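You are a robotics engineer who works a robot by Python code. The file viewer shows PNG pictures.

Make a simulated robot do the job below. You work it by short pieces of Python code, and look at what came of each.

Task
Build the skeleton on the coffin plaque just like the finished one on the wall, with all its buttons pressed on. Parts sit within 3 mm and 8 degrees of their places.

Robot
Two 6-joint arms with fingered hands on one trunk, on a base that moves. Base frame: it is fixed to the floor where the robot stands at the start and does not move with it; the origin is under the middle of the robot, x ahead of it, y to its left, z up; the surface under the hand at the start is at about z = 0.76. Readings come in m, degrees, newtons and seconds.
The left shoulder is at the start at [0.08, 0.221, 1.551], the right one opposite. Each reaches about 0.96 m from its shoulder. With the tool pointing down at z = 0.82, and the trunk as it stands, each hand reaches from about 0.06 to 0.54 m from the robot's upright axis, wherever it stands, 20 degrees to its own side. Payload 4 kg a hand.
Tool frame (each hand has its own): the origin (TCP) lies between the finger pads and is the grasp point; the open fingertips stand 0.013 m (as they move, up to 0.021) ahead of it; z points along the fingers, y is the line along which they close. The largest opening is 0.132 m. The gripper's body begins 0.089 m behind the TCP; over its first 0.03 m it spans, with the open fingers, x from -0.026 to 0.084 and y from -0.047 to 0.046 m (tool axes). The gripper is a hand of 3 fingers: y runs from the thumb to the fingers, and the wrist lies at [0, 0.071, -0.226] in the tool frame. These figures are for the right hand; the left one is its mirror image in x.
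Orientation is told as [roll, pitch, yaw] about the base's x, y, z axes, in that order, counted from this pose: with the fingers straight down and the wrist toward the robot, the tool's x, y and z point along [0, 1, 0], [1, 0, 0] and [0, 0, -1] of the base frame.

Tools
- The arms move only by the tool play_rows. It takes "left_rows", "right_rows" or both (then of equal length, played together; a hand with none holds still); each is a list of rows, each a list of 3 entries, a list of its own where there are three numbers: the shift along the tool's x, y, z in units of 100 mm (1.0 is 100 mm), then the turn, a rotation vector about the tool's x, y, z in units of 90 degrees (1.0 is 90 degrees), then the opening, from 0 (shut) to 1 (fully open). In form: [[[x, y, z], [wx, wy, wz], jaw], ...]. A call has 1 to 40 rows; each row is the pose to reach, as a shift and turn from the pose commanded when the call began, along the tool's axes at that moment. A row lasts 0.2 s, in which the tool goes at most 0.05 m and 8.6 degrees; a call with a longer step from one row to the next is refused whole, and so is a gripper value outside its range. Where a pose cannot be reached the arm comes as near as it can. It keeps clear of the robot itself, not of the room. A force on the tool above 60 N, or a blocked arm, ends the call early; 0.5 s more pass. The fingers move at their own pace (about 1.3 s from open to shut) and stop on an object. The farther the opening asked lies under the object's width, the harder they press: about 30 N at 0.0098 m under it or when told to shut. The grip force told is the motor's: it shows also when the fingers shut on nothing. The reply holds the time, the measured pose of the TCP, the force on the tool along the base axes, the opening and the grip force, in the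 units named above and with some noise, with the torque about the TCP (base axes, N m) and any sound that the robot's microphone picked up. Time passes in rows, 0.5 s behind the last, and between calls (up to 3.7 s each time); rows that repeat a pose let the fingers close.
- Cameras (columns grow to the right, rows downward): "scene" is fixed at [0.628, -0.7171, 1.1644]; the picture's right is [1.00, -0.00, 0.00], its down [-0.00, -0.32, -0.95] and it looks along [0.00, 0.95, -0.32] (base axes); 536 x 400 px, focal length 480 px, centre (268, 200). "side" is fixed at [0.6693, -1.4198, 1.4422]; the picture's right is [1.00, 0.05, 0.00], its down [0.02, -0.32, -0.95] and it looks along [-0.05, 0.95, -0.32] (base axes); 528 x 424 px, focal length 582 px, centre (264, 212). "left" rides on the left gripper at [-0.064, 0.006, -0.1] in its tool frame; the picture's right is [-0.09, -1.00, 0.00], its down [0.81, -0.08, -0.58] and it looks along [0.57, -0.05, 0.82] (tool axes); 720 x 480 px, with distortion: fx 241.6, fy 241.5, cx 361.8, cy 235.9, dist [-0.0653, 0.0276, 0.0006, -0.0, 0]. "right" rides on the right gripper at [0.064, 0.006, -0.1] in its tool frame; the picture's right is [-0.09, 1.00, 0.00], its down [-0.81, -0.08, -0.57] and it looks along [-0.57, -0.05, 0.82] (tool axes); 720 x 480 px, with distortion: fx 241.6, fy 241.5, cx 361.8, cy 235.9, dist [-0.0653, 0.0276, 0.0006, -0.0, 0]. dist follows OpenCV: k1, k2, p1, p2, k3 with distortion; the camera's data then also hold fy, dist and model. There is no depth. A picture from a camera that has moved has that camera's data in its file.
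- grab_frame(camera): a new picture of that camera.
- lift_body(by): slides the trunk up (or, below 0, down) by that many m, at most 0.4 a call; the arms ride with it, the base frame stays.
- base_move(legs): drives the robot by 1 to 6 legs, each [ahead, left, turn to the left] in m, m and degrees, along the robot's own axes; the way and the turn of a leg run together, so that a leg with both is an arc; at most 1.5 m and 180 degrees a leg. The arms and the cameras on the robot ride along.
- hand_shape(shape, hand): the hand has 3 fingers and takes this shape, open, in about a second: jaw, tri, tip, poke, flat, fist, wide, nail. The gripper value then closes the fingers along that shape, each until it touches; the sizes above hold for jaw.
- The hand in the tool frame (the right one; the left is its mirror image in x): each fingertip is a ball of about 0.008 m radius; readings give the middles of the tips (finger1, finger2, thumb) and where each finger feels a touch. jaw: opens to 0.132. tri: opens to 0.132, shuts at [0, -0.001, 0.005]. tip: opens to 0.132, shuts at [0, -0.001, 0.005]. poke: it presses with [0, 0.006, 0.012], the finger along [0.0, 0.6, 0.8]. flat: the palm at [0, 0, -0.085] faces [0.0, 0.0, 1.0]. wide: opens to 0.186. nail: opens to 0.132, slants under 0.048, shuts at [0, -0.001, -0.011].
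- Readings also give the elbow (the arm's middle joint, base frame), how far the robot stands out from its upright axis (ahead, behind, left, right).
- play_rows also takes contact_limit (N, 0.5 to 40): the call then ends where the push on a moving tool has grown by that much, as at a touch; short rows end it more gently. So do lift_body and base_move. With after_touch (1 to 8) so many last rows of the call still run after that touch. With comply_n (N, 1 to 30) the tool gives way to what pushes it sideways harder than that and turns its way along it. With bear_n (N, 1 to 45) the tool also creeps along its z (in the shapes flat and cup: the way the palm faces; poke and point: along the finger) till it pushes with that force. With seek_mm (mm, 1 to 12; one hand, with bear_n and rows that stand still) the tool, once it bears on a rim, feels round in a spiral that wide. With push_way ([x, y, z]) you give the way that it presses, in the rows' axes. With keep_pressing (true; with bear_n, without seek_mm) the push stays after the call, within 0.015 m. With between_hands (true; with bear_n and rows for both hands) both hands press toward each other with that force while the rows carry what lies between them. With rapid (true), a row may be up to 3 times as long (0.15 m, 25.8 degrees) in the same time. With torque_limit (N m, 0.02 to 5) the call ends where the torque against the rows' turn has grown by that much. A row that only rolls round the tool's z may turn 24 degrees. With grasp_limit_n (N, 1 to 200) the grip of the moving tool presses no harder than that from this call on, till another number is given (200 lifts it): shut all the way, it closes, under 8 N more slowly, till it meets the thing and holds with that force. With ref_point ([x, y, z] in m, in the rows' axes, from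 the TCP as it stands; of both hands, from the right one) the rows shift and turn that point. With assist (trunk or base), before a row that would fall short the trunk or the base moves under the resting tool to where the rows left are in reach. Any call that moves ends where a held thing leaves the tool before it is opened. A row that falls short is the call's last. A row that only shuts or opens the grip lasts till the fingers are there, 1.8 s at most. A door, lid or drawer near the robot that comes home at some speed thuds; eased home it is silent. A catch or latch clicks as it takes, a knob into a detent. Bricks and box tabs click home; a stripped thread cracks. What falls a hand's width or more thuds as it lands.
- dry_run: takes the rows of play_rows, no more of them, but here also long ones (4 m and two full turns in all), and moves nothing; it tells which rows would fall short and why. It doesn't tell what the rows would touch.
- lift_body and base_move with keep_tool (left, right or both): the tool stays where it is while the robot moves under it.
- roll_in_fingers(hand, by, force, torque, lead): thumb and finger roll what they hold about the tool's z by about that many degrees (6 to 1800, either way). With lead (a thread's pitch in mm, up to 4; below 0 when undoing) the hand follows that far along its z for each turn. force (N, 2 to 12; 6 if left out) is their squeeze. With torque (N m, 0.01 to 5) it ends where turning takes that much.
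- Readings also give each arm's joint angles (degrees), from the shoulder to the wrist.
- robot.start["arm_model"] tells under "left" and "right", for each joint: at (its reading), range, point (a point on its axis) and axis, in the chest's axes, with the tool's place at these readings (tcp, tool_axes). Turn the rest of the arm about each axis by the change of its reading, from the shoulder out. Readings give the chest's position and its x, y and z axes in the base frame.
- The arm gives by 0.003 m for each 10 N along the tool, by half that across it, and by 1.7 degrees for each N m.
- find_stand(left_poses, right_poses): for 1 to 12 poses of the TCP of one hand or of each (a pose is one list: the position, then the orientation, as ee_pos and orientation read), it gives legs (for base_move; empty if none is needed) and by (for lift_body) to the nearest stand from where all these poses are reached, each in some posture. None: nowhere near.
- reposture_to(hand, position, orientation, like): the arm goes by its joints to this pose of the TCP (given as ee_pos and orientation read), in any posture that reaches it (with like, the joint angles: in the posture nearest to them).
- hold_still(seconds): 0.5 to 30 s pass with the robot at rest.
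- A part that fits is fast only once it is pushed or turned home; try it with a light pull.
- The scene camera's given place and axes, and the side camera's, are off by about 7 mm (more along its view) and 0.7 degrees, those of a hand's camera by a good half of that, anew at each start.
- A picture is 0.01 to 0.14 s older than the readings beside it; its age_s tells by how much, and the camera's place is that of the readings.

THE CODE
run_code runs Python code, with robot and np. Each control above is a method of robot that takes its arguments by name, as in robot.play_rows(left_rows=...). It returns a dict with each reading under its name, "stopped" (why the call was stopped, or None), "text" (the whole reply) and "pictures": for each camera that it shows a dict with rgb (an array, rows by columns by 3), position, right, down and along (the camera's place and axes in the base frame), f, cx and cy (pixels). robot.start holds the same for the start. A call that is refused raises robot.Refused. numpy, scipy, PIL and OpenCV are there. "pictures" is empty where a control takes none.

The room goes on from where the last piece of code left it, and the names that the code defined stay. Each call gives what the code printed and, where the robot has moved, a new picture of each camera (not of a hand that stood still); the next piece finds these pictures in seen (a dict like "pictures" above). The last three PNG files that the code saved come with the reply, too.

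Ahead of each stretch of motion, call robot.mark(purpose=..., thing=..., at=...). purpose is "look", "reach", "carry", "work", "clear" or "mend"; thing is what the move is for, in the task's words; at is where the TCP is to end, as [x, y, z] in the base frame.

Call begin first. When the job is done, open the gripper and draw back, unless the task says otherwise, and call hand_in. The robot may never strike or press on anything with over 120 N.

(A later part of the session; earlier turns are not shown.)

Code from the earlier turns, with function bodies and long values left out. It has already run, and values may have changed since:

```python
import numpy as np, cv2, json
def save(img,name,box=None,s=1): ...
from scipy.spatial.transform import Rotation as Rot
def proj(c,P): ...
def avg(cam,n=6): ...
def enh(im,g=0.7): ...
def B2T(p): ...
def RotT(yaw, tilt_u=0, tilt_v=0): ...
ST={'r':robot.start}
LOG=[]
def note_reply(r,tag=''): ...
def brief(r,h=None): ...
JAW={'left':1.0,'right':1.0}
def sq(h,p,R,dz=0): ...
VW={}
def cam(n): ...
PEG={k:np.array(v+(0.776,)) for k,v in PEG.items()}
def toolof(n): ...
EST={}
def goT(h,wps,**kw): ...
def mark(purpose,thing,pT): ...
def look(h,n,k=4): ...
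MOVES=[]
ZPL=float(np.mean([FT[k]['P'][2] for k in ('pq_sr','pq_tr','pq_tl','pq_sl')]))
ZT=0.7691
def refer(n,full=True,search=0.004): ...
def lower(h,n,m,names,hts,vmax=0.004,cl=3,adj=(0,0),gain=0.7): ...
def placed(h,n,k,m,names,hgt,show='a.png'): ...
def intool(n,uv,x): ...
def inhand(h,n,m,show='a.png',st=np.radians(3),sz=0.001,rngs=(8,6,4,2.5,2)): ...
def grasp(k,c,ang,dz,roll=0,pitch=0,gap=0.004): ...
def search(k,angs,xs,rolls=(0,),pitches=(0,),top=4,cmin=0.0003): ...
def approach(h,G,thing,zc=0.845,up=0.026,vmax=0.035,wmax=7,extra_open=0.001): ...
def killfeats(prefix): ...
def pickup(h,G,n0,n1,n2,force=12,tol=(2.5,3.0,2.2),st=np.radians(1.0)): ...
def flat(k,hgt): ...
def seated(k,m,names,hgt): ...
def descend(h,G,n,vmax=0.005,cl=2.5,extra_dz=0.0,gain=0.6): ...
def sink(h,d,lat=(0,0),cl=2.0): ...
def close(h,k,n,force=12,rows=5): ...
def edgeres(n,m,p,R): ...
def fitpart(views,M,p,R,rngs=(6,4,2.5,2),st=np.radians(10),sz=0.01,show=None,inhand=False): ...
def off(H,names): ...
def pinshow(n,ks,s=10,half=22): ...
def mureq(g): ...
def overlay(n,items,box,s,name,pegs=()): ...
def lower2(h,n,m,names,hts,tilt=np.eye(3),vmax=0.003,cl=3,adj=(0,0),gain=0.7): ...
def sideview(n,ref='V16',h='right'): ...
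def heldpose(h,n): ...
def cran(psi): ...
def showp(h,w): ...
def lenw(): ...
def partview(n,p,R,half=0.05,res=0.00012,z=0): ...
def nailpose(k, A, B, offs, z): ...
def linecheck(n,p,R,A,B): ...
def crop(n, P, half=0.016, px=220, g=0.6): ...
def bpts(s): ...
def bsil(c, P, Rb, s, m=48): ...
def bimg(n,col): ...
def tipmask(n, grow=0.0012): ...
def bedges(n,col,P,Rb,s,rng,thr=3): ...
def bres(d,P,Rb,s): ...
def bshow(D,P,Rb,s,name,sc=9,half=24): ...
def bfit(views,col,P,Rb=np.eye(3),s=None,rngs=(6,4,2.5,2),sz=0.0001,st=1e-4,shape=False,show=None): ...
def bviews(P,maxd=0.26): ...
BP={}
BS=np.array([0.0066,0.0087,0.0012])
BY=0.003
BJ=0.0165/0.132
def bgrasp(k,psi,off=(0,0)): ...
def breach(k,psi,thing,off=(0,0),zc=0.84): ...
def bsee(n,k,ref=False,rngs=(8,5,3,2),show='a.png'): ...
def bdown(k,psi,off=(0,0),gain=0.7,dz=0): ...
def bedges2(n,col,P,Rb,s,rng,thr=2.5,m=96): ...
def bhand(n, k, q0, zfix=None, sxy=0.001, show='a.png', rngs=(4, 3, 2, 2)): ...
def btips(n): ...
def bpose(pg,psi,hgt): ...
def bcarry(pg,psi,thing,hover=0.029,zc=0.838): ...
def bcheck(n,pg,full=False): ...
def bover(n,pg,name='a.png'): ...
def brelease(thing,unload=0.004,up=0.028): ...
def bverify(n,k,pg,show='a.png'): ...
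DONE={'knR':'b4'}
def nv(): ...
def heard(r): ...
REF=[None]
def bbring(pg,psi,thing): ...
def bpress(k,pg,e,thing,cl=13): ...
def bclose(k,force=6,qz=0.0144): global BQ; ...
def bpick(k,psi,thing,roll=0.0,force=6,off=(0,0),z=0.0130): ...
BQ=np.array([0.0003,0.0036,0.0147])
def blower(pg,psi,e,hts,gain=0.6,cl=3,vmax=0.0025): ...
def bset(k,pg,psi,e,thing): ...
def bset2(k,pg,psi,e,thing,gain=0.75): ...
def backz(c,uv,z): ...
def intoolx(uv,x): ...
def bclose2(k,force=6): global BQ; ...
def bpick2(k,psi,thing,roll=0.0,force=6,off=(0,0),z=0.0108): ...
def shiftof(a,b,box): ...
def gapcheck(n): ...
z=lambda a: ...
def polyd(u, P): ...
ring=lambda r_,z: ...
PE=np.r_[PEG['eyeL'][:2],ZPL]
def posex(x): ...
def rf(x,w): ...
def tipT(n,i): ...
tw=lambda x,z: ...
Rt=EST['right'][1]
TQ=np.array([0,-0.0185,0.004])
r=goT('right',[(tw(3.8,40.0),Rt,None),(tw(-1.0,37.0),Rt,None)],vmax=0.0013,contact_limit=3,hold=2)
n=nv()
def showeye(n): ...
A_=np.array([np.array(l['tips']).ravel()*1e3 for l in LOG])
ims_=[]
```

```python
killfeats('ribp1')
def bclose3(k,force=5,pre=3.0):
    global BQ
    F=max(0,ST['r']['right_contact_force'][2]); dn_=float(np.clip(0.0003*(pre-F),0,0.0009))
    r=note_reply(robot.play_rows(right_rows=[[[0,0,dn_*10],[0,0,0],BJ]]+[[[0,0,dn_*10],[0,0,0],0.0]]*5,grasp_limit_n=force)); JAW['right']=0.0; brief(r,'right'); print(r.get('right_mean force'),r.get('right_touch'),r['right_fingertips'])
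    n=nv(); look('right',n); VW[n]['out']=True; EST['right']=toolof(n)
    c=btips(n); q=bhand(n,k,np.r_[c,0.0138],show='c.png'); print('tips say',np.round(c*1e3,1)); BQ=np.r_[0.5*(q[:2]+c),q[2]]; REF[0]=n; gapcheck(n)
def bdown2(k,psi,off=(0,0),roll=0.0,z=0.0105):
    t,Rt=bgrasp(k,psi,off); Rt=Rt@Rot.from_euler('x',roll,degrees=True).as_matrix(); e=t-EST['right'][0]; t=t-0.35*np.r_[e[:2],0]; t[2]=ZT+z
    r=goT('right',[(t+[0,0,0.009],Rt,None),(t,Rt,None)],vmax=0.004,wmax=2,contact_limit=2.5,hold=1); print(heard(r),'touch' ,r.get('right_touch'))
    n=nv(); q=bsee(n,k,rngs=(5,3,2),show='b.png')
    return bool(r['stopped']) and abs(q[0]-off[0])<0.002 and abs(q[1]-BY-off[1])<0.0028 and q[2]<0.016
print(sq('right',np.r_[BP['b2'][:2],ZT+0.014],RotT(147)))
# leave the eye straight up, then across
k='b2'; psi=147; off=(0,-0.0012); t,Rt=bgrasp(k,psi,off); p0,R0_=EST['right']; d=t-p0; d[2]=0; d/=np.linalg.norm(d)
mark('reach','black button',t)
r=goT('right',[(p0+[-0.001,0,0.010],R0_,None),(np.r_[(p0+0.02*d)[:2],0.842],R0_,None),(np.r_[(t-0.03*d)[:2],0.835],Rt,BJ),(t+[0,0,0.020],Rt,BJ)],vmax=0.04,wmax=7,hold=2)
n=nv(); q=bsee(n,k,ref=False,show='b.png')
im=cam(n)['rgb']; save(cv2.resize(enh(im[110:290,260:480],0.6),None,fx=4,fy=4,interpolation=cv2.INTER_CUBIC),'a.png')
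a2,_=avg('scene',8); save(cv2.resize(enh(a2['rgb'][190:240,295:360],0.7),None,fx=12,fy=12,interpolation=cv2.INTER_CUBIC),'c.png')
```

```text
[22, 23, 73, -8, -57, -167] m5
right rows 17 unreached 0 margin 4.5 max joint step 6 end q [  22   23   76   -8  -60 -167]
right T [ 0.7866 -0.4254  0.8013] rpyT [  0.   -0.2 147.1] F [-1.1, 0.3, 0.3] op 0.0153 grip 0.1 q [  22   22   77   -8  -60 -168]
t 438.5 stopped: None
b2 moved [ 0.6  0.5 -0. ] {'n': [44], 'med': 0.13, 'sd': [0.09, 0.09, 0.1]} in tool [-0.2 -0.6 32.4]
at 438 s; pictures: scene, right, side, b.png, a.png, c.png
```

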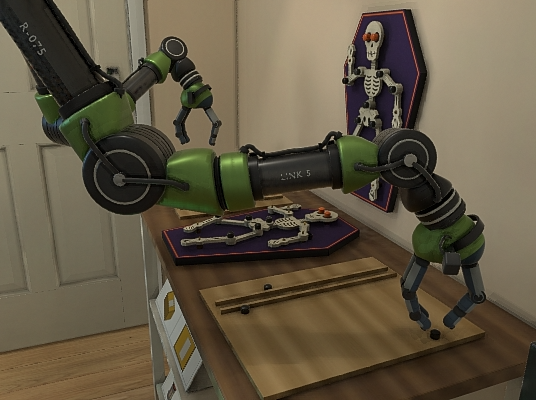

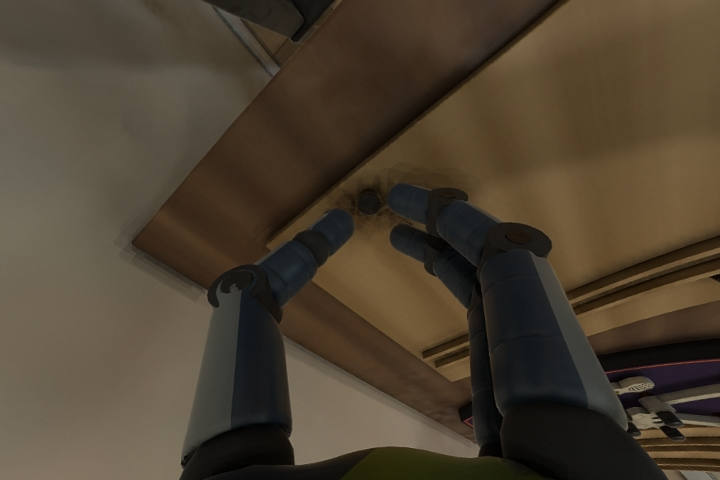

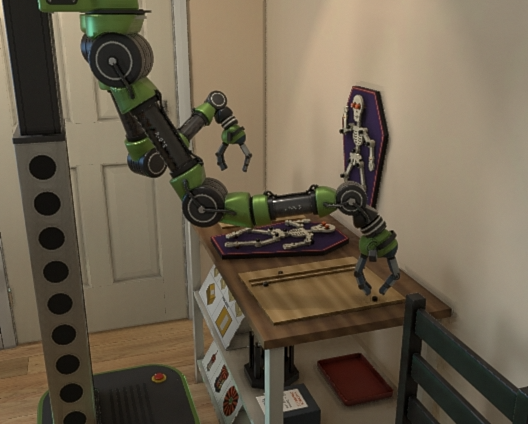

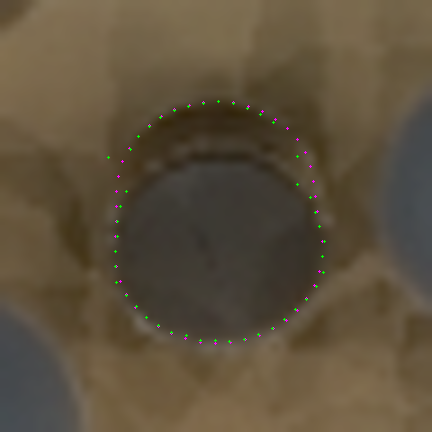

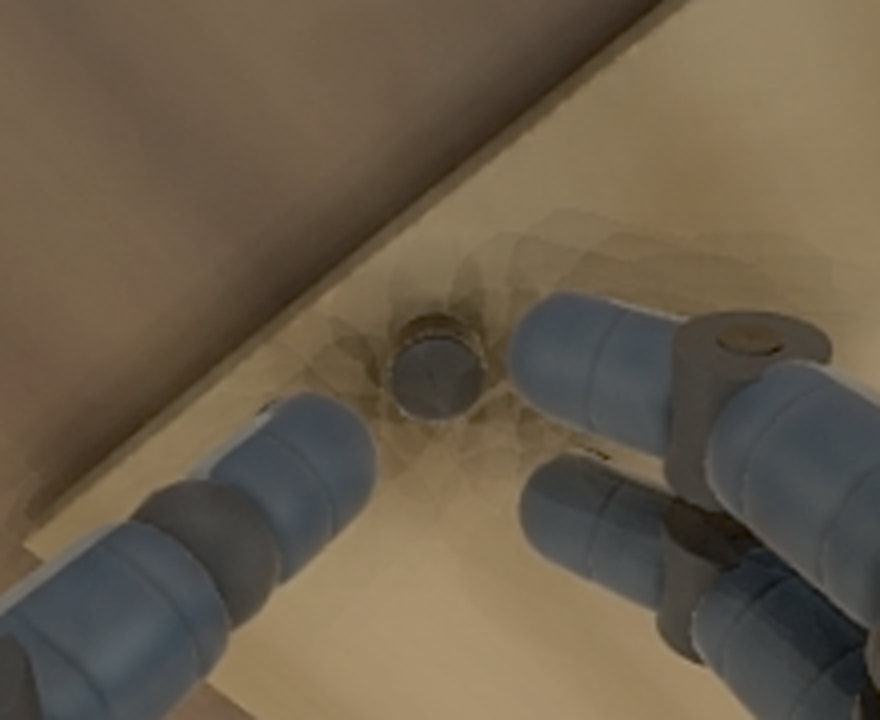

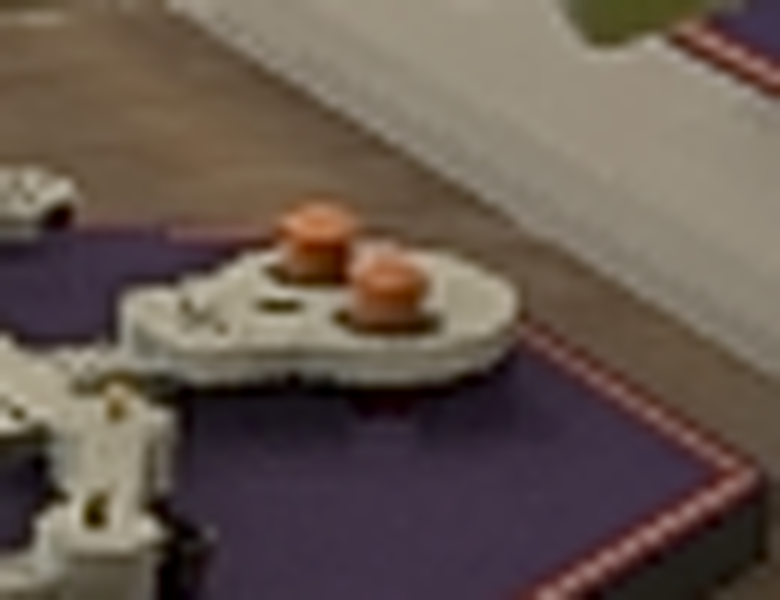

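```python
print(np.round(backz(cam(n),np.array([[300,318],[500,158],[100,490]])/4+[260,110],ZT),4),BP['b2'])
ok=bdown2('b2',146.5); print(ok)
if ok: bclose3('b2')
```

```text
[[ 0.7985 -0.442   0.7691]
 [ 0.7618 -0.4428  0.7691]
 [ 0.8455 -0.4398  0.7691]] [ 0.78637599 -0.42541284  0.76923352]
right rows 9 unreached 0 margin 4.8 max joint step 1 end q [  22   23   72   -9  -56 -166]
right T [ 0.7903 -0.4259  0.7837] rpyT [ -0.1  -0.3 146.6] F [-0.2, -0.4, -0.5] op 0.0152 grip 0.1 q [  22   23   73   -8  -57 -166]
t 440.6 stopped: stopped in row 8 (right hand): the force on the tool changed by as much as was asked; the commanded pose now lies on the row's line, as far along as the tool got
[] touch None
b2 moved [-0.5 -0.3 -0. ] {'n': [41], 'med': 0.18, 'sd': [0.1, 0.1, 0.1]} in tool [ 1.4  3.5 14.4]
True
right T [ 0.7899 -0.4263  0.7835] rpyT [ -0.1  -0.3 146.6] F [0.8, -0.7, 1.2] op 0.0037 grip 4.3 q [  22   23   73   -8  -57 -166]
t 442.1 stopped: None
[-0.35, 0.01, 2.31] [[0.0073, 0.0071, 0.0077], [-0.0054, 0.0058, 0.0049], [0.0006, -0.0037, 0.0053]] [[0.0118, 0.0102, 0.0057], [-0.0122, 0.0063, 0.0055], [-0.0002, -0.0118, 0.0039]]
b2 in hand [ 0.6  3.1 13.8] n 40 sd [0.11 0.1 ] med 0.22
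tips say [0.6 2.9]
thumb ([-0.75, 0.25], 0.8) f1 ([0.5, 0.0], 0.88) gap 1.25
at 442 s; pictures: scene, right, side, b.png, c.png, a.png
```

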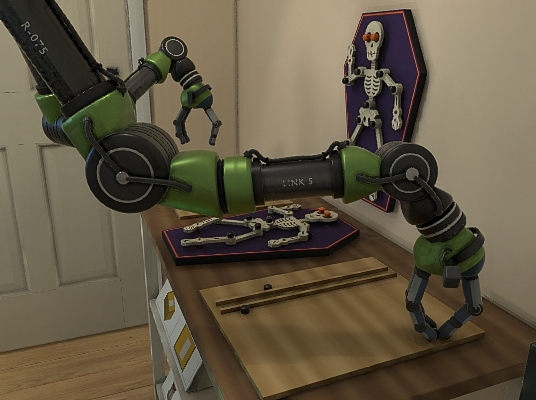

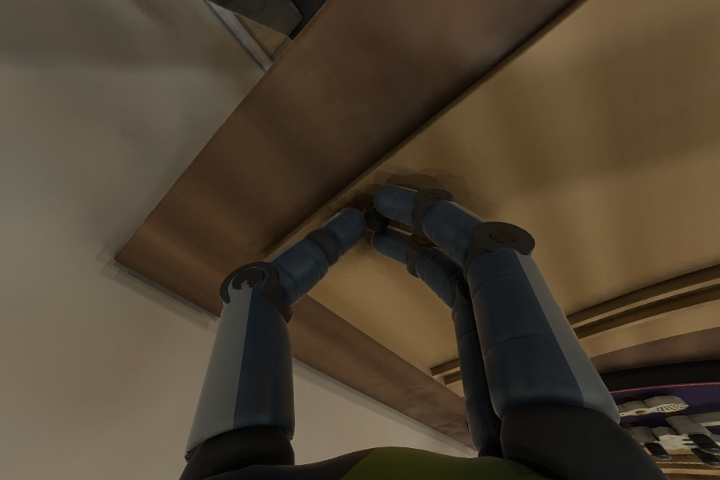

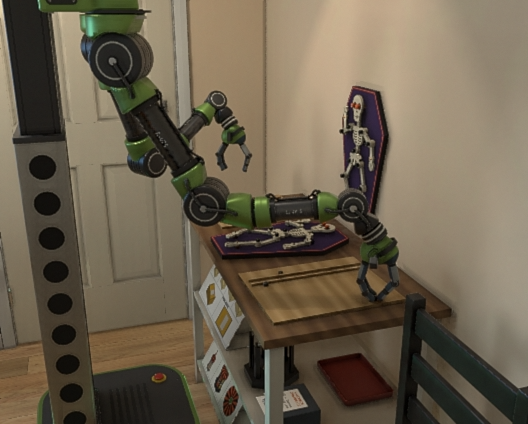

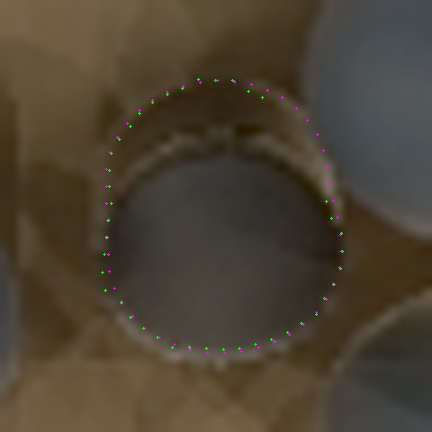

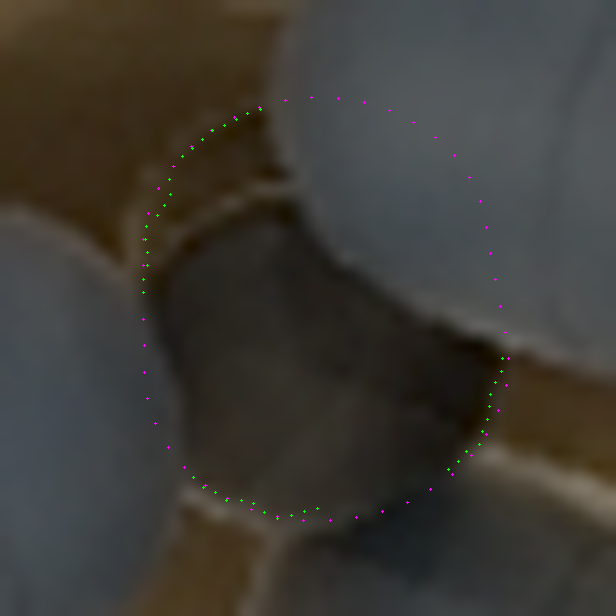

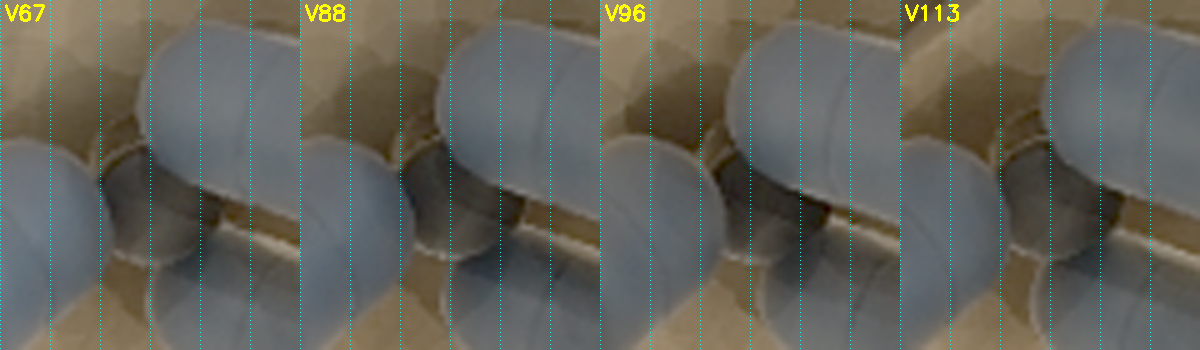

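```python
def bbring2(pg,psi,thing,hover=0.032,zc=0.836,vmax=0.036):
    hp,hR=bpose(pg,psi,hover); p0,R0_=EST['right']; mark('carry',thing,hp-[0,0,hover-0.0176]); d=hp-p0; d[2]=0; d/=np.linalg.norm(d)
    r=goT('right',[(p0+[0,0,0.012],R0_,None),(np.r_[(p0+0.012*d)[:2],zc-0.012],R0_,None),(np.r_[(hp-0.03*d)[:2],zc],hR,None),(hp,hR,None)],vmax=vmax,wmax=6,hold=2)
    print(heard(r),r.get('right_touch'),r['right_fingertips']); n=nv(); e=bcheck(n,pg)
    if not r['stopped']: q=bhand(n,'b',BQ,show='c.png')
    gapcheck(n); bover(n,pg,'b.png'); return e
e=bbring2('shL',150,'black button')
```

```text
right rows 19 unreached 0 margin 5.9 max joint step 5 end q [ -31   30   68  -35  -79 -118]
right T [0.785  0.0634 0.8224] rpyT [ -0.2   0.3 150.1] F [0.3, 0.1, -0.6] op 0.0004 grip 3.4 q [ -31   29   71  -35  -79 -118]
t 446.9 stopped: None
[] [[0.0067, 0.0057, 0.0061], [-0.0056, 0.005, 0.0063], [0.0001, -0.0044, 0.0073]] [[0.0122, 0.0092, 0.006], [-0.0127, 0.0068, 0.0055], [-0.0002, -0.0118, 0.0039]]
  V114 4 pts rms 0.32 worst ribp2 0.5; 10 line pts rms 0.20 e [-0.02  0.07  0.08] [ 0.3 -0.1 -0.1]
button bottom minus peg [ 1.1 -2.2 30.5] tips say [0.2 3.1]
b in hand [ 0.4  4.  13.8] n 11 sd [0.36 0.34] med 0.12
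thumb ([1.75, -0.75], 0.59) f1 ([-2.5, -0.25], 0.6) gap -4.25
at 447 s; pictures: scene, right, side, c.png, a.png, b.png
```

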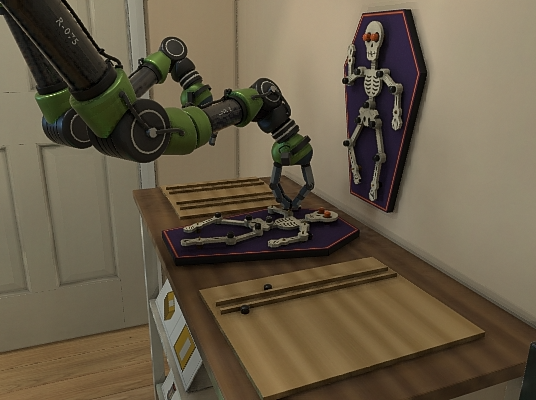

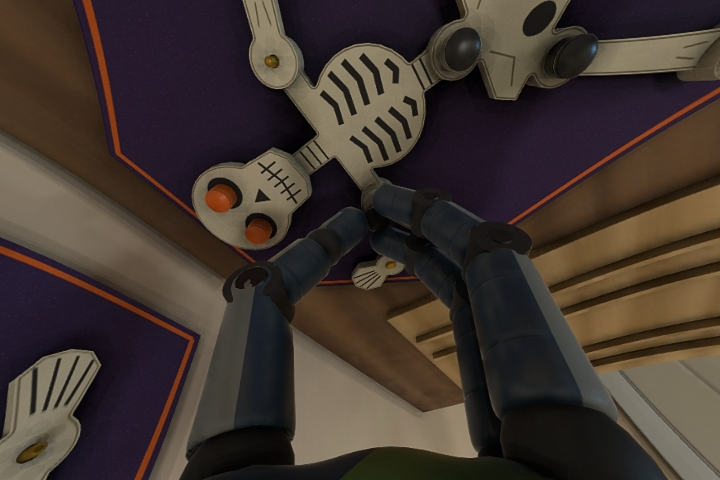

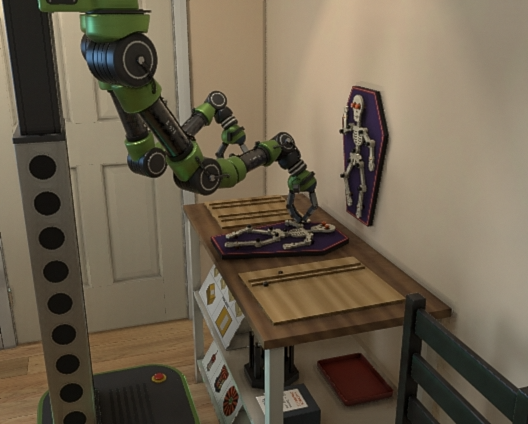

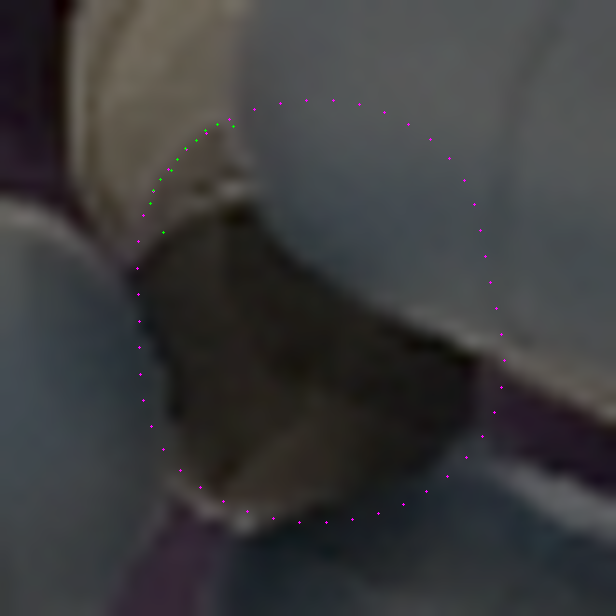

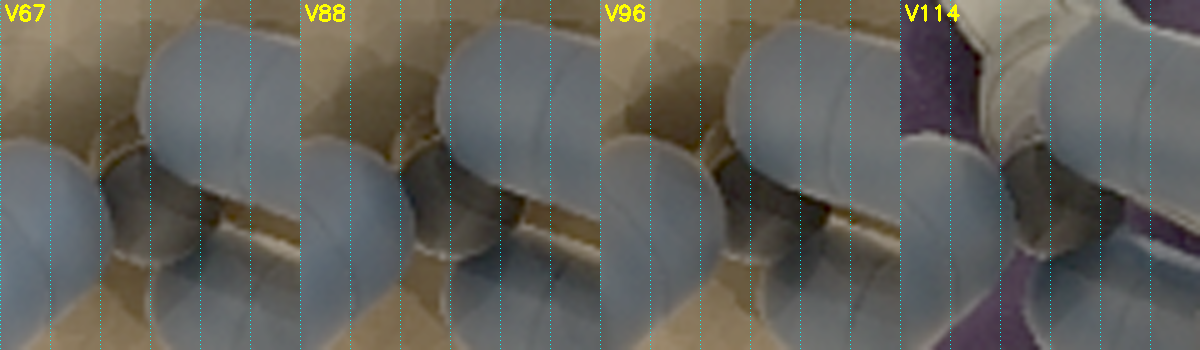

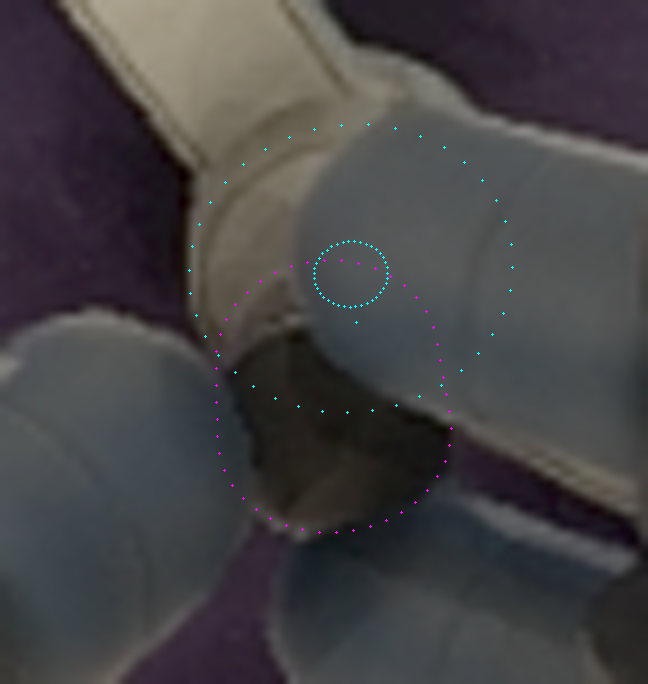

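```python
BQ=np.array([0.0005,0.0035,0.0143]); tp,tR=toolof('V114'); e=tp+tR@BQ-np.r_[PEG['shL'][:2],ZPL]; print(np.round(e*1e3,1))
r=blower('shL',150,e,[0.0252],gain=0.85,cl=2,vmax=0.004); print(heard(r),r.get('right_touch'),r['right_fingertips'])
n=nv(); e=bcheck(n,'shL'); gapcheck(n); bover(n,'shL','c.png')
if not r['stopped'] and np.hypot(*e[:2])<0.0013:
    r=blower('shL',150,e,[min(0.0243,e[2]-0.0007),0.0180],gain=0.7,cl=3); print(heard(r),r.get('right_touch')); n=nv(); e=bcheck(n,'shL'); bover(n,'shL','b.png')
```

```text
[ 0.7 -1.9 30. ]
right rows 4 unreached 0 margin 36.8 max joint step 2 end q [ -31   29   68  -35  -78 -117]
right T [0.7841 0.0638 0.817 ] rpyT [ -0.2   0.3 150.1] F [-0.3, 0.1, 0.4] op 0.0024 grip 3.6 q [ -31   29   70  -35  -78 -118]
t 447.8 stopped: None
[] [[0.0063, 0.0073, 0.0056], [-0.006, 0.0053, 0.0061], [0.0001, -0.0039, 0.007]] [[0.0118, 0.0101, 0.0057], [-0.0127, 0.0068, 0.0055], [-0.0007, -0.0104, 0.0038]]
  V115 3 pts rms 0.37 worst ribp2 0.5; 8 line pts rms 0.10 e [-0.01  0.03 -0.  ] [-0.2  0.3  0.3]
button bottom minus peg [ 0.8  0.4 25.3] tips say [0.1 4.2]
thumb ([0.75, -0.25], 0.59) f1 ([-0.5, -0.25], 0.55) gap -1.25
right rows 7 unreached 0 margin 37.3 max joint step 2 end q [ -31   29   67  -35  -77 -117]
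right T [0.7818 0.0643 0.8148] rpyT [ -0.2   0.3 150.1] F [1.0, -0.3, -0.4] op 0.0024 grip 5.0 q [ -31   28   70  -35  -78 -117]
t 449.4 stopped: stopped in row 5 (right hand): the force on the tool changed by as much as was asked; the commanded pose now lies on the row's line, as far along as the tool got
[] [[0.0058, 0.0073, 0.0068], [-0.0065, 0.0051, 0.0064], [0.0006, -0.0041, 0.006]]
  V116 3 pts rms 0.53 worst ribp2 0.9; 9 line pts rms 0.08 e [-0.04 -0.    0.04] [-0.4  0.3  0.4]
button bottom minus peg [-1.4  0.  22.2] tips say [0.2 3.9]
at 449 s; pictures: scene, right, side, a.png, c.png, b.png
```

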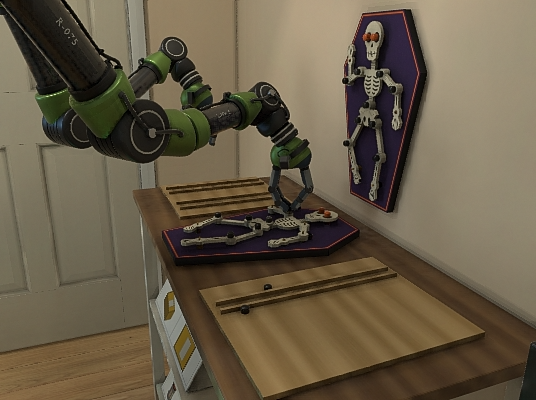

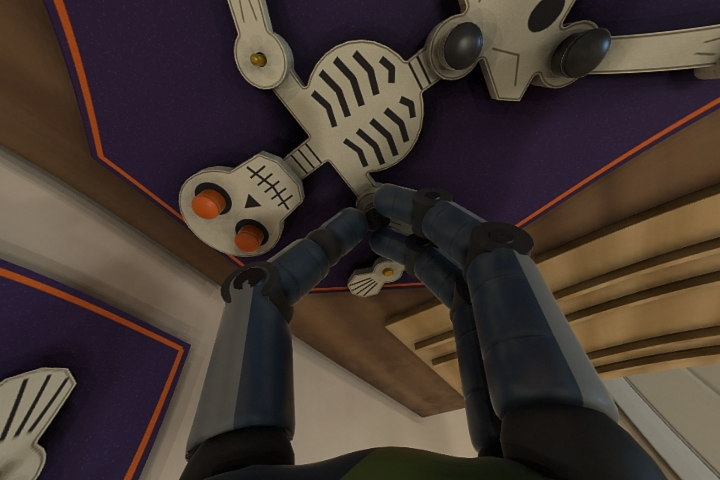

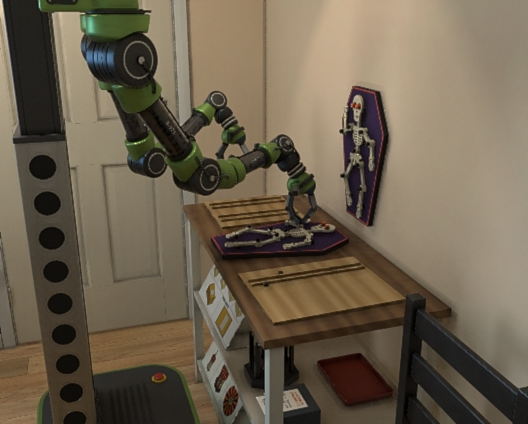

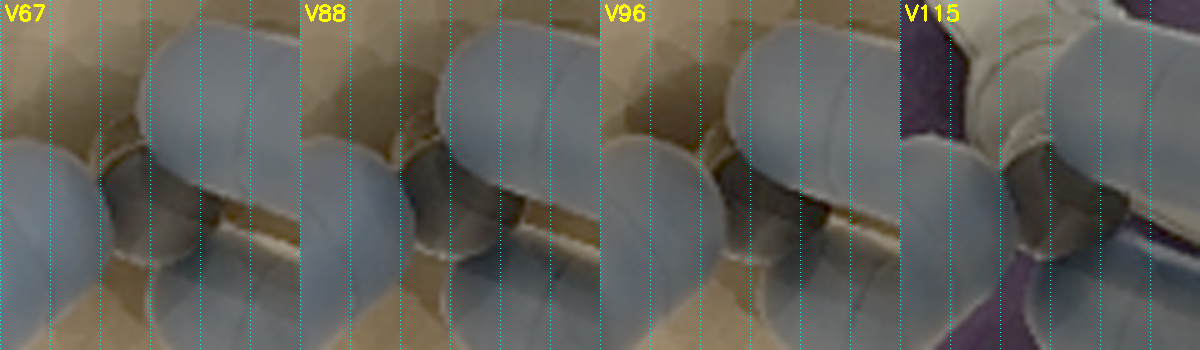

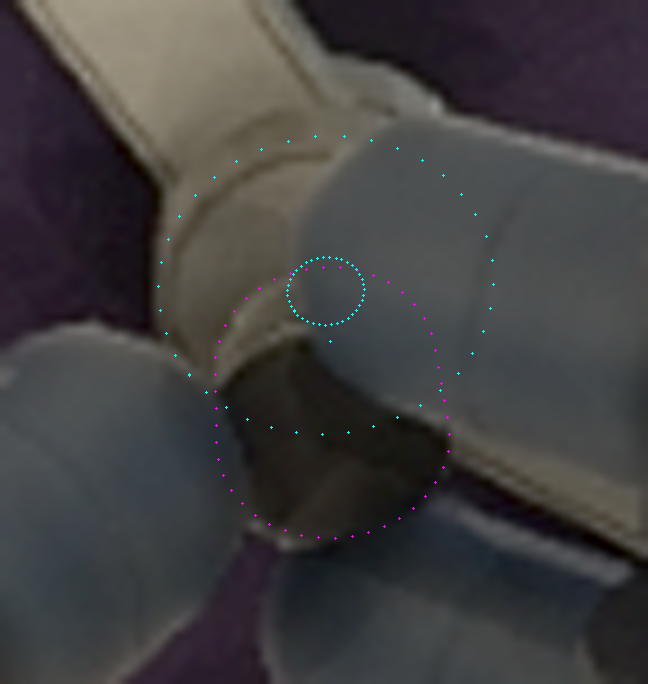

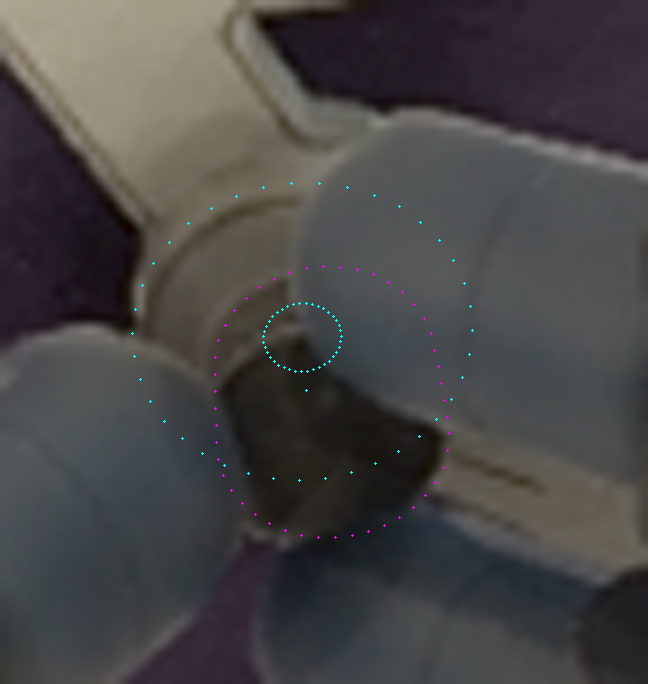

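```python
def bpress2(k,pg,e,thing,cl=12,gain=0.6,force=6):
    p0,R0_=EST['right']; mark('work',thing,p0-[0,0,e[2]-0.0172]); d=e[2]-0.0172+0.006
    r=goT('right',[(p0-[gain*e[0],gain*e[1],0.002],R0_,None),(p0-[gain*e[0],gain*e[1],d],R0_,None)],vmax=0.0016,contact_limit=cl,hold=2,grasp_limit_n=force); print(heard(r),r.get('right_mean force'),r.get('right_touch'))
    if not any('snap' in s for s in heard(r)): print('NO snap'); return False
    F=r['right_contact_force'][2]; r=brelease(thing,unload=max(0.001,F*0.0003)); print(heard(r)); bverify(nv(),k,pg); DONE[pg]=k; del BP[k]; return True
ok=bpress2('b2','shL',e,'black button'); print(ok,DONE)
```

```text
right rows 11 unreached 0 margin 37.5 max joint step 2 end q [ -31   29   66  -36  -76 -116]
right T [0.7848 0.0637 0.8127] rpyT [  0.3   0.1 150. ] F [0.5, -3.5, 4.0] op 0.0009 grip 5.3 q [ -31   29   68  -35  -78 -117]
t 451.3 stopped: stopped in row 7 (right hand): the force on the tool changed by as much as was asked; the commanded pose now lies on the row's line, as far along as the tool got
['heard: snap'] None [[0.0067, 0.0057, 0.0114], [-0.0072, 0.0029, 0.008], [0.0001, -0.0027, 0.0066]]
right T [0.7827 0.0671 0.8415] rpyT [ -0.1   0.3 150. ] F [0.3, -0.2, 0.1] op 0.0178 grip 0.1 q [ -31   29   73  -35  -82 -120]
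t 453.8 stopped: None
[]
  V117 4 pts rms 0.50 worst ribp2 0.9; 10 line pts rms 0.07 e [ 0.    0.01 -0.02] [-0.3 -0.5  0.2]
shL button (height fixed) minus peg [-0.1  0.2 17.4] {'n': [45], 'med': 0.17, 'sd': [0.11, 0.1, 0.1]}
True {'knR': 'b4', 'knL': 'b7', 'hipL': 'b9', 'hipR': 'b8', 'waist': 'b3', 'eyeR': 'o1', 'eyeL': 'o2', 'shL': 'b2'}
at 454 s; pictures: scene, right, side, a.png
```

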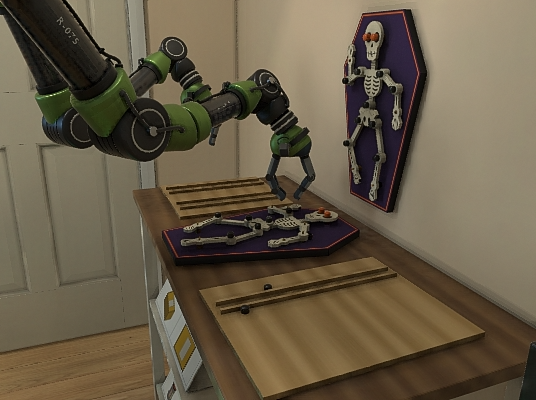

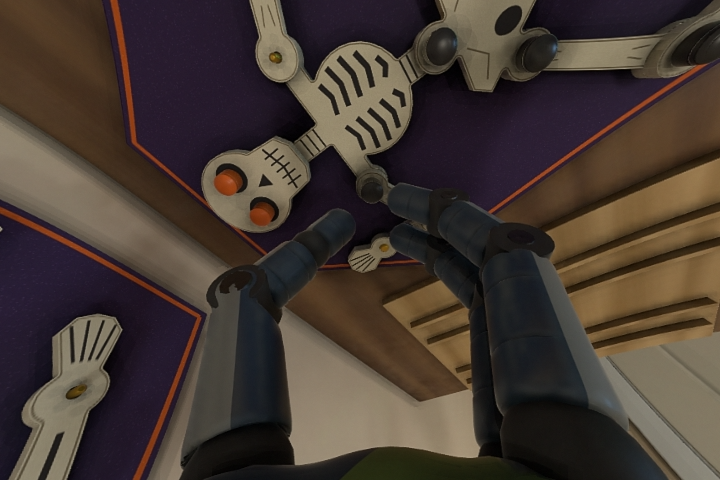

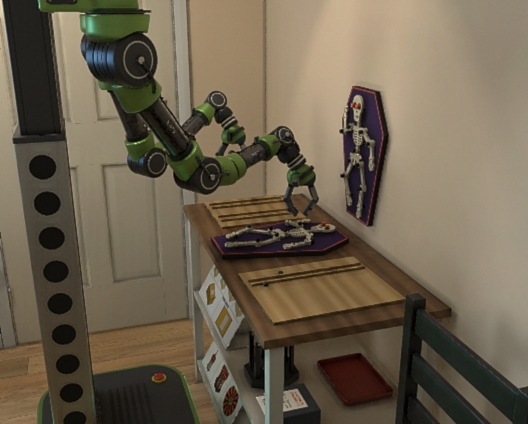

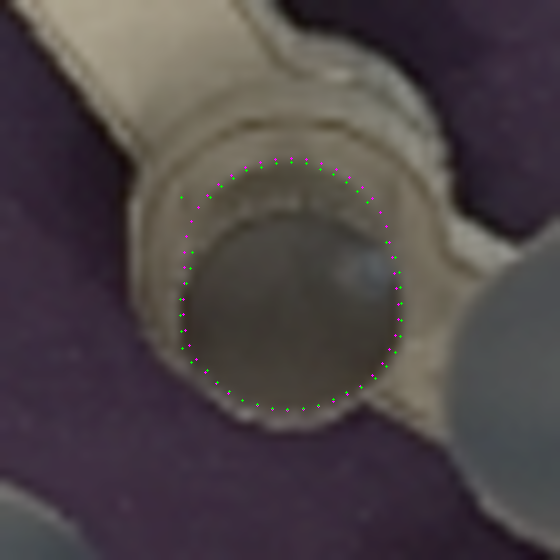

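```python
killfeats('ribp2')
def planview(n,z,cu,cv,half=0.04,res=0.0001,g=0.5):
    c=cam(n); a=np.arange(-half,half,res); U,V=np.meshgrid(cu-a,cv-a,indexing='ij'); uv=proj(c,np.stack([U,V,np.full_like(U,z)],-1)).astype(np.float32)
    im=cv2.remap(enh(c['rgb'],g),uv[...,0],uv[...,1],cv2.INTER_CUBIC)
    for k in range(int(np.ceil((cu-half)*100)),int((cu+half)*100)+1):
        y=int((cu+half-k/100)/res); im[min(y,len(a)-1),::5]=(0,255,255); cv2.putText(im,'%.2f'%(k/100),(2,y-2),0,0.4,(0,255,255),1)
    for k in range(int(np.ceil((cv-half)*100)),int(np.floor((cv+half)*100))+1):
        x=int((cv+half-k/100)/res); im[::5,min(x,len(a)-1)]=(0,255,255); cv2.putText(im,'%.2f'%(k/100),(x+2,12),0,0.4,(0,255,255),1)
    return im
save(np.hstack([planview(n,0.777,0.585,-0.235,0.06,0.00017) for n in ('V104','V105')]),'a.png')
for k in ('b5','b6'):
    for n in ('V104','V105','V106'):
        f=bfit([n],'b',BP[k],rngs=(6,4,2.5,2)); print(k,n,None if f is None else (np.round(f[0],4),f[3]))
```

```text
b5 V104 (array([ 0.6142, -0.2163,  0.7691]), {'n': [21], 'med': 0.3, 'sd': [0.23, 0.19, 0.1]})
b5 V105 (array([ 0.6157, -0.2155,  0.7691]), {'n': [18], 'med': 0.21, 'sd': [0.21, 0.19, 0.1]})
b5 V106 (array([ 0.6163, -0.2164,  0.7691]), {'n': [20], 'med': 0.24, 'sd': [0.22, 0.17, 0.1]})
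b6 V104 (array([ 0.5561, -0.2654,  0.7691]), {'n': [41], 'med': 0.23, 'sd': [0.09, 0.07, 0.1]})
b6 V105 (array([ 0.5578, -0.2652,  0.7691]), {'n': [37], 'med': 0.19, 'sd': [0.07, 0.06, 0.1]})
b6 V106 (array([ 0.5577, -0.266 ,  0.7691]), {'n': [36], 'med': 0.15, 'sd': [0.07, 0.07, 0.1]})
at 454 s; pictures: a.png
```

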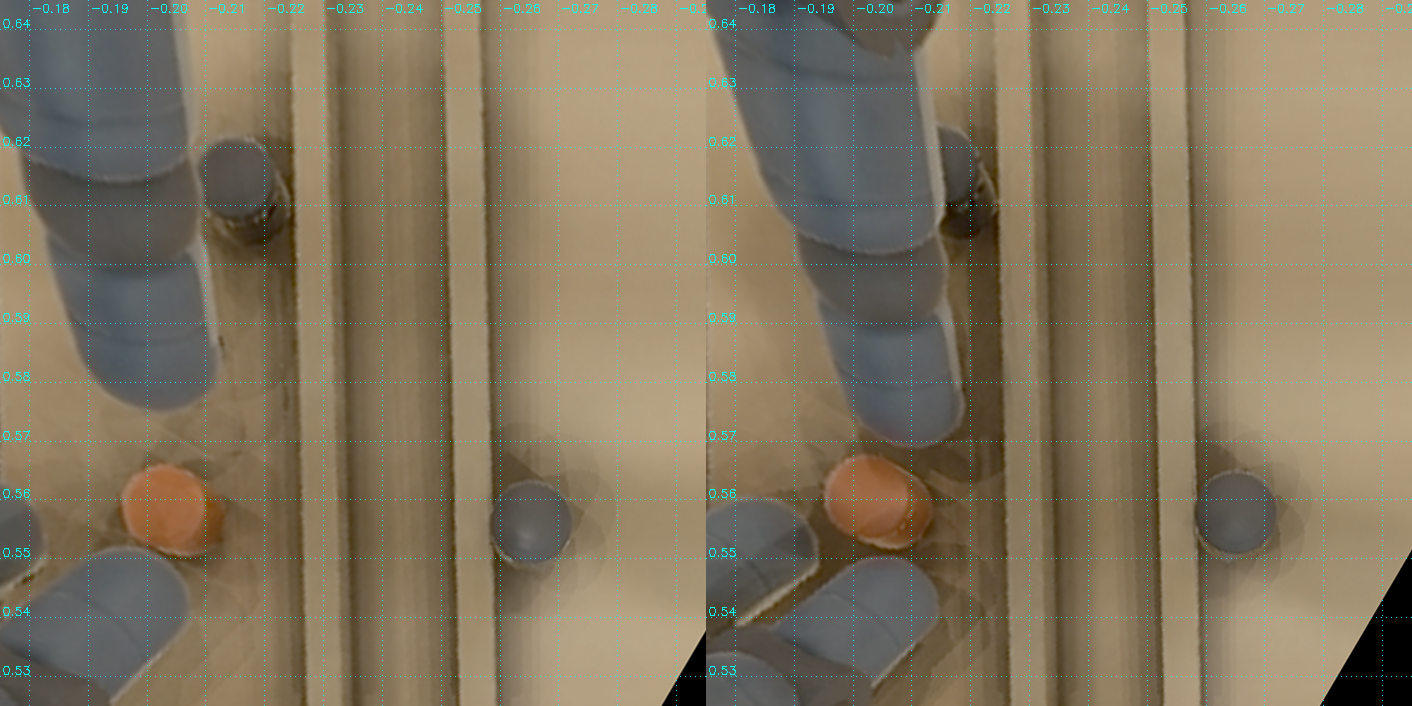

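```python
BP['b5']=np.array([0.6152,-0.2154,0.7691]); BP['b6']=np.array([0.5572,-0.2653,0.7691])
psi=159; off=(0.0061+0.0006,-0.0002-BY)
print(sq('right',np.r_[BP['b5'][:2],ZT+0.014],RotT(psi)))
r=breach('b5',psi,'black button',off=off); n=nv(); q=bsee(n,'b5',show='b.png')
save(planview(n,0.777,0.615,-0.22,0.035,0.0001),'a.png'); print(r['right_fingertips'])
```

```text
[0, -11, 114, -15, -66, -157] m15
right rows 13 unreached 0 margin 15.0 max joint step 8 end q [  -1  -10  117  -15  -70 -157]
right T [ 0.6175 -0.2087  0.8059] rpyT [ -0.2   0.  158.9] F [0.1, 0.9, 0.3] op 0.0178 grip 0.0 q [  -1  -10  117  -15  -70 -157]
t 456.4 stopped: None
b5 moved [0.  0.6 0. ] {'n': [32], 'med': 0.15, 'sd': [0.11, 0.13, 0.1]} in tool [ 5.6 -0.9 36.4]
[[0.0126, 0.0158, 0.0044], [-0.0117, 0.0175, 0.0051], [-0.0002, -0.0173, 0.0037]]
at 456 s; pictures: scene, right, side, b.png, a.png
```

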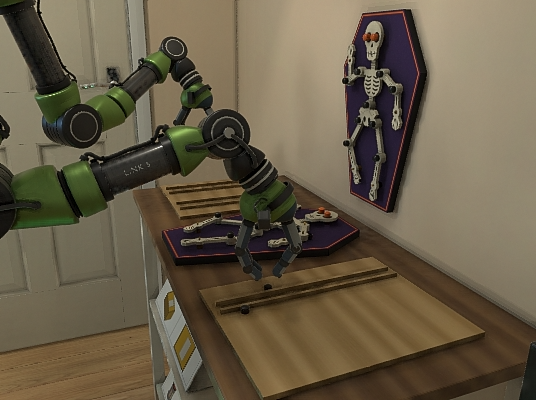

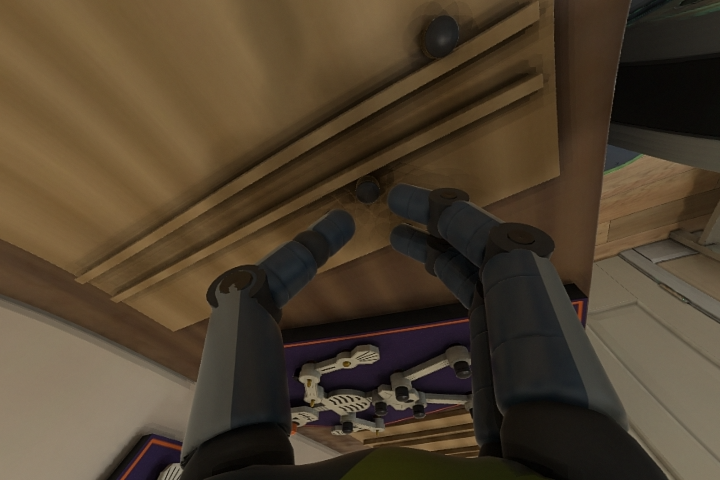

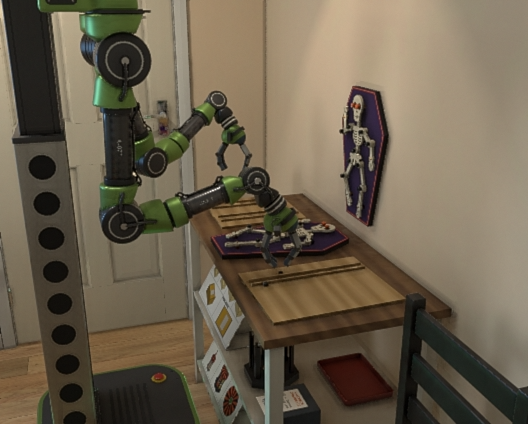

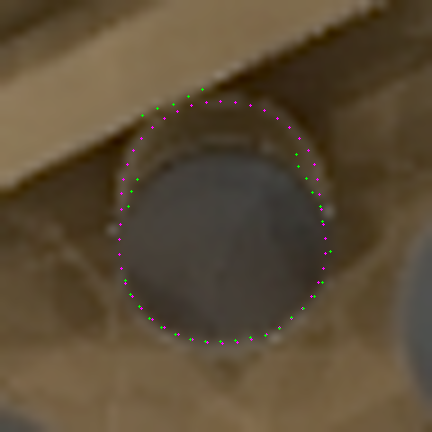

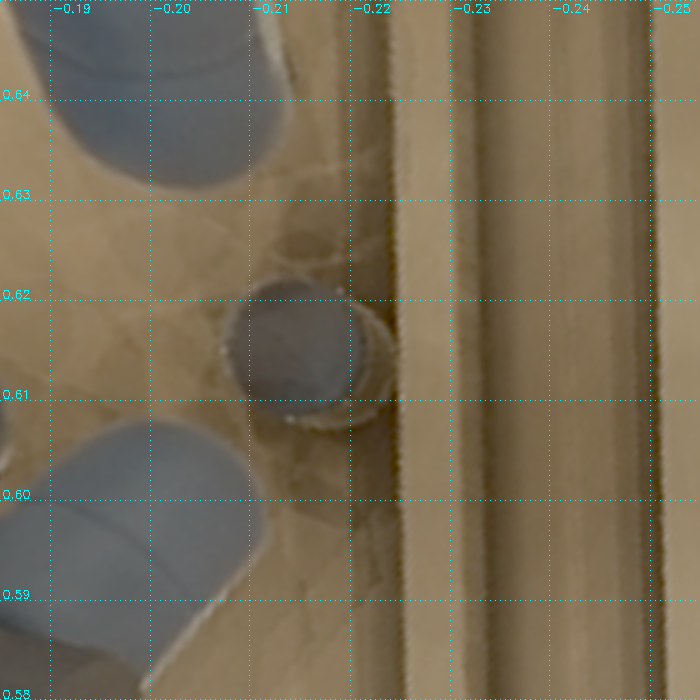

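```python
off=(0.0064,-0.0002-BY); ok=bdown2('b5',159,off=off); print(ok, ST['r']['right_fingertips'])
```

```text
right rows 10 unreached 0 margin 15.1 max joint step 1 end q [  -1  -10  113  -16  -66 -156]
right T [ 0.6197 -0.21    0.7843] rpyT [  0.4   0.  158.9] F [-0.5, 1.2, 2.1] op 0.0165 grip 0.1 q [  -1  -11  114  -16  -66 -156]
t 458.8 stopped: stopped in row 9 (right hand): the force on the tool changed by as much as was asked; the commanded pose now lies on the row's line, as far along as the tool got
[] touch [None, None, [0.0008, -0.0193, 0.0124]]
b5 moved [ 1.1 -0.2 -0. ] {'n': [42], 'med': 0.18, 'sd': [0.1, 0.1, 0.1]} in tool [ 5.3  0.8 14.4]
True [[0.0126, 0.0158, 0.0044], [-0.012, 0.0161, 0.0045], [-0.0002, -0.0173, 0.0037]]
at 459 s; pictures: scene, right, side, b.png
```

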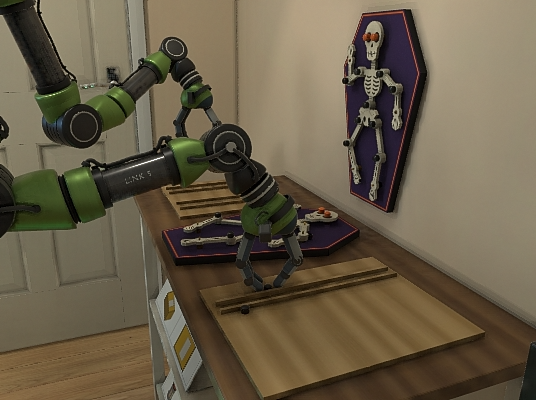

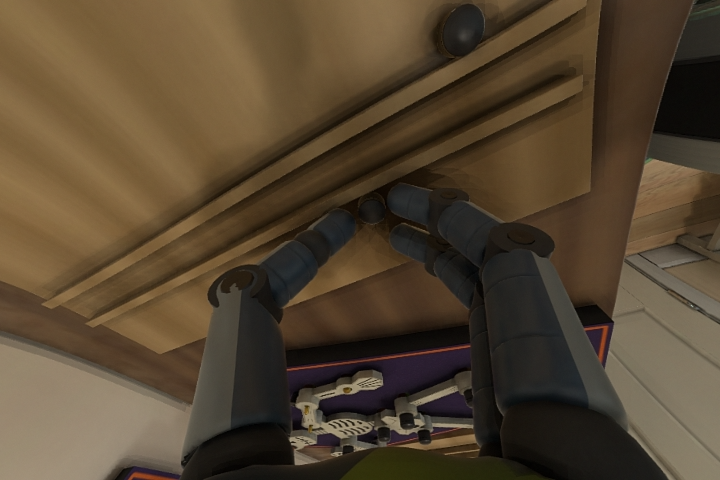

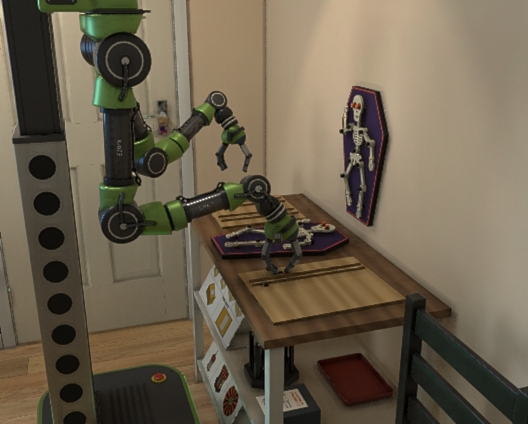

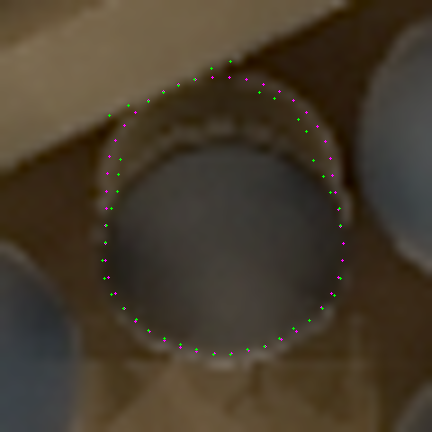

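```python
def pclose(k,q0,force=5,pre=3.0,lat=(0,0),col='b'):
    global BQ
    F=max(0,ST['r']['right_contact_force'][2]); dn_=float(np.clip(0.0003*(pre-F),0,0.0009))+0.0002; s=[lat[0]*10,lat[1]*10,dn_*10]
    r=note_reply(robot.play_rows(right_rows=[[s,[0,0,0],JAW['right']]]+[[s,[0,0,0],0.0]]*5,grasp_limit_n=force)); JAW['right']=0.0; brief(r,'right'); print(r.get('right_mean force'),r.get('right_touch'),r['right_fingertips'])
    n=nv(); look('right',n); VW[n]['out']=True; EST['right']=toolof(n); REF[0]=n
    BQ=bhand(n,col,q0,show='c.png'); save(cv2.resize(enh(cam(n)['rgb'][170:270,320:440],0.5),None,fx=7,fy=7,interpolation=cv2.INTER_CUBIC),'a.png'); return r
r=pclose('b5',[0.0056,0.0003,0.0139],lat=(-0.0004,0.0003))
```

```text
right T [ 0.619  -0.2103  0.7841] rpyT [  0.4  -0.1 158.9] F [-0.9, -0.7, 2.7] op 0.0062 grip 5.5 q [  -1  -11  114  -16  -66 -156]
t 460.5 stopped: None
[0.78, -0.02, 2.32] [[0.0081, 0.0098, 0.0087], None, [0.0029, -0.0022, 0.0055]] [[0.012, 0.0143, 0.0049], [-0.0114, 0.0037, 0.0029], [-0.0005, -0.0099, 0.0035]]
b in hand [ 5.1  0.1 13.9] n 32 sd [0.12 0.2 ] med 0.37
at 461 s; pictures: scene, right, side, c.png, a.png
```

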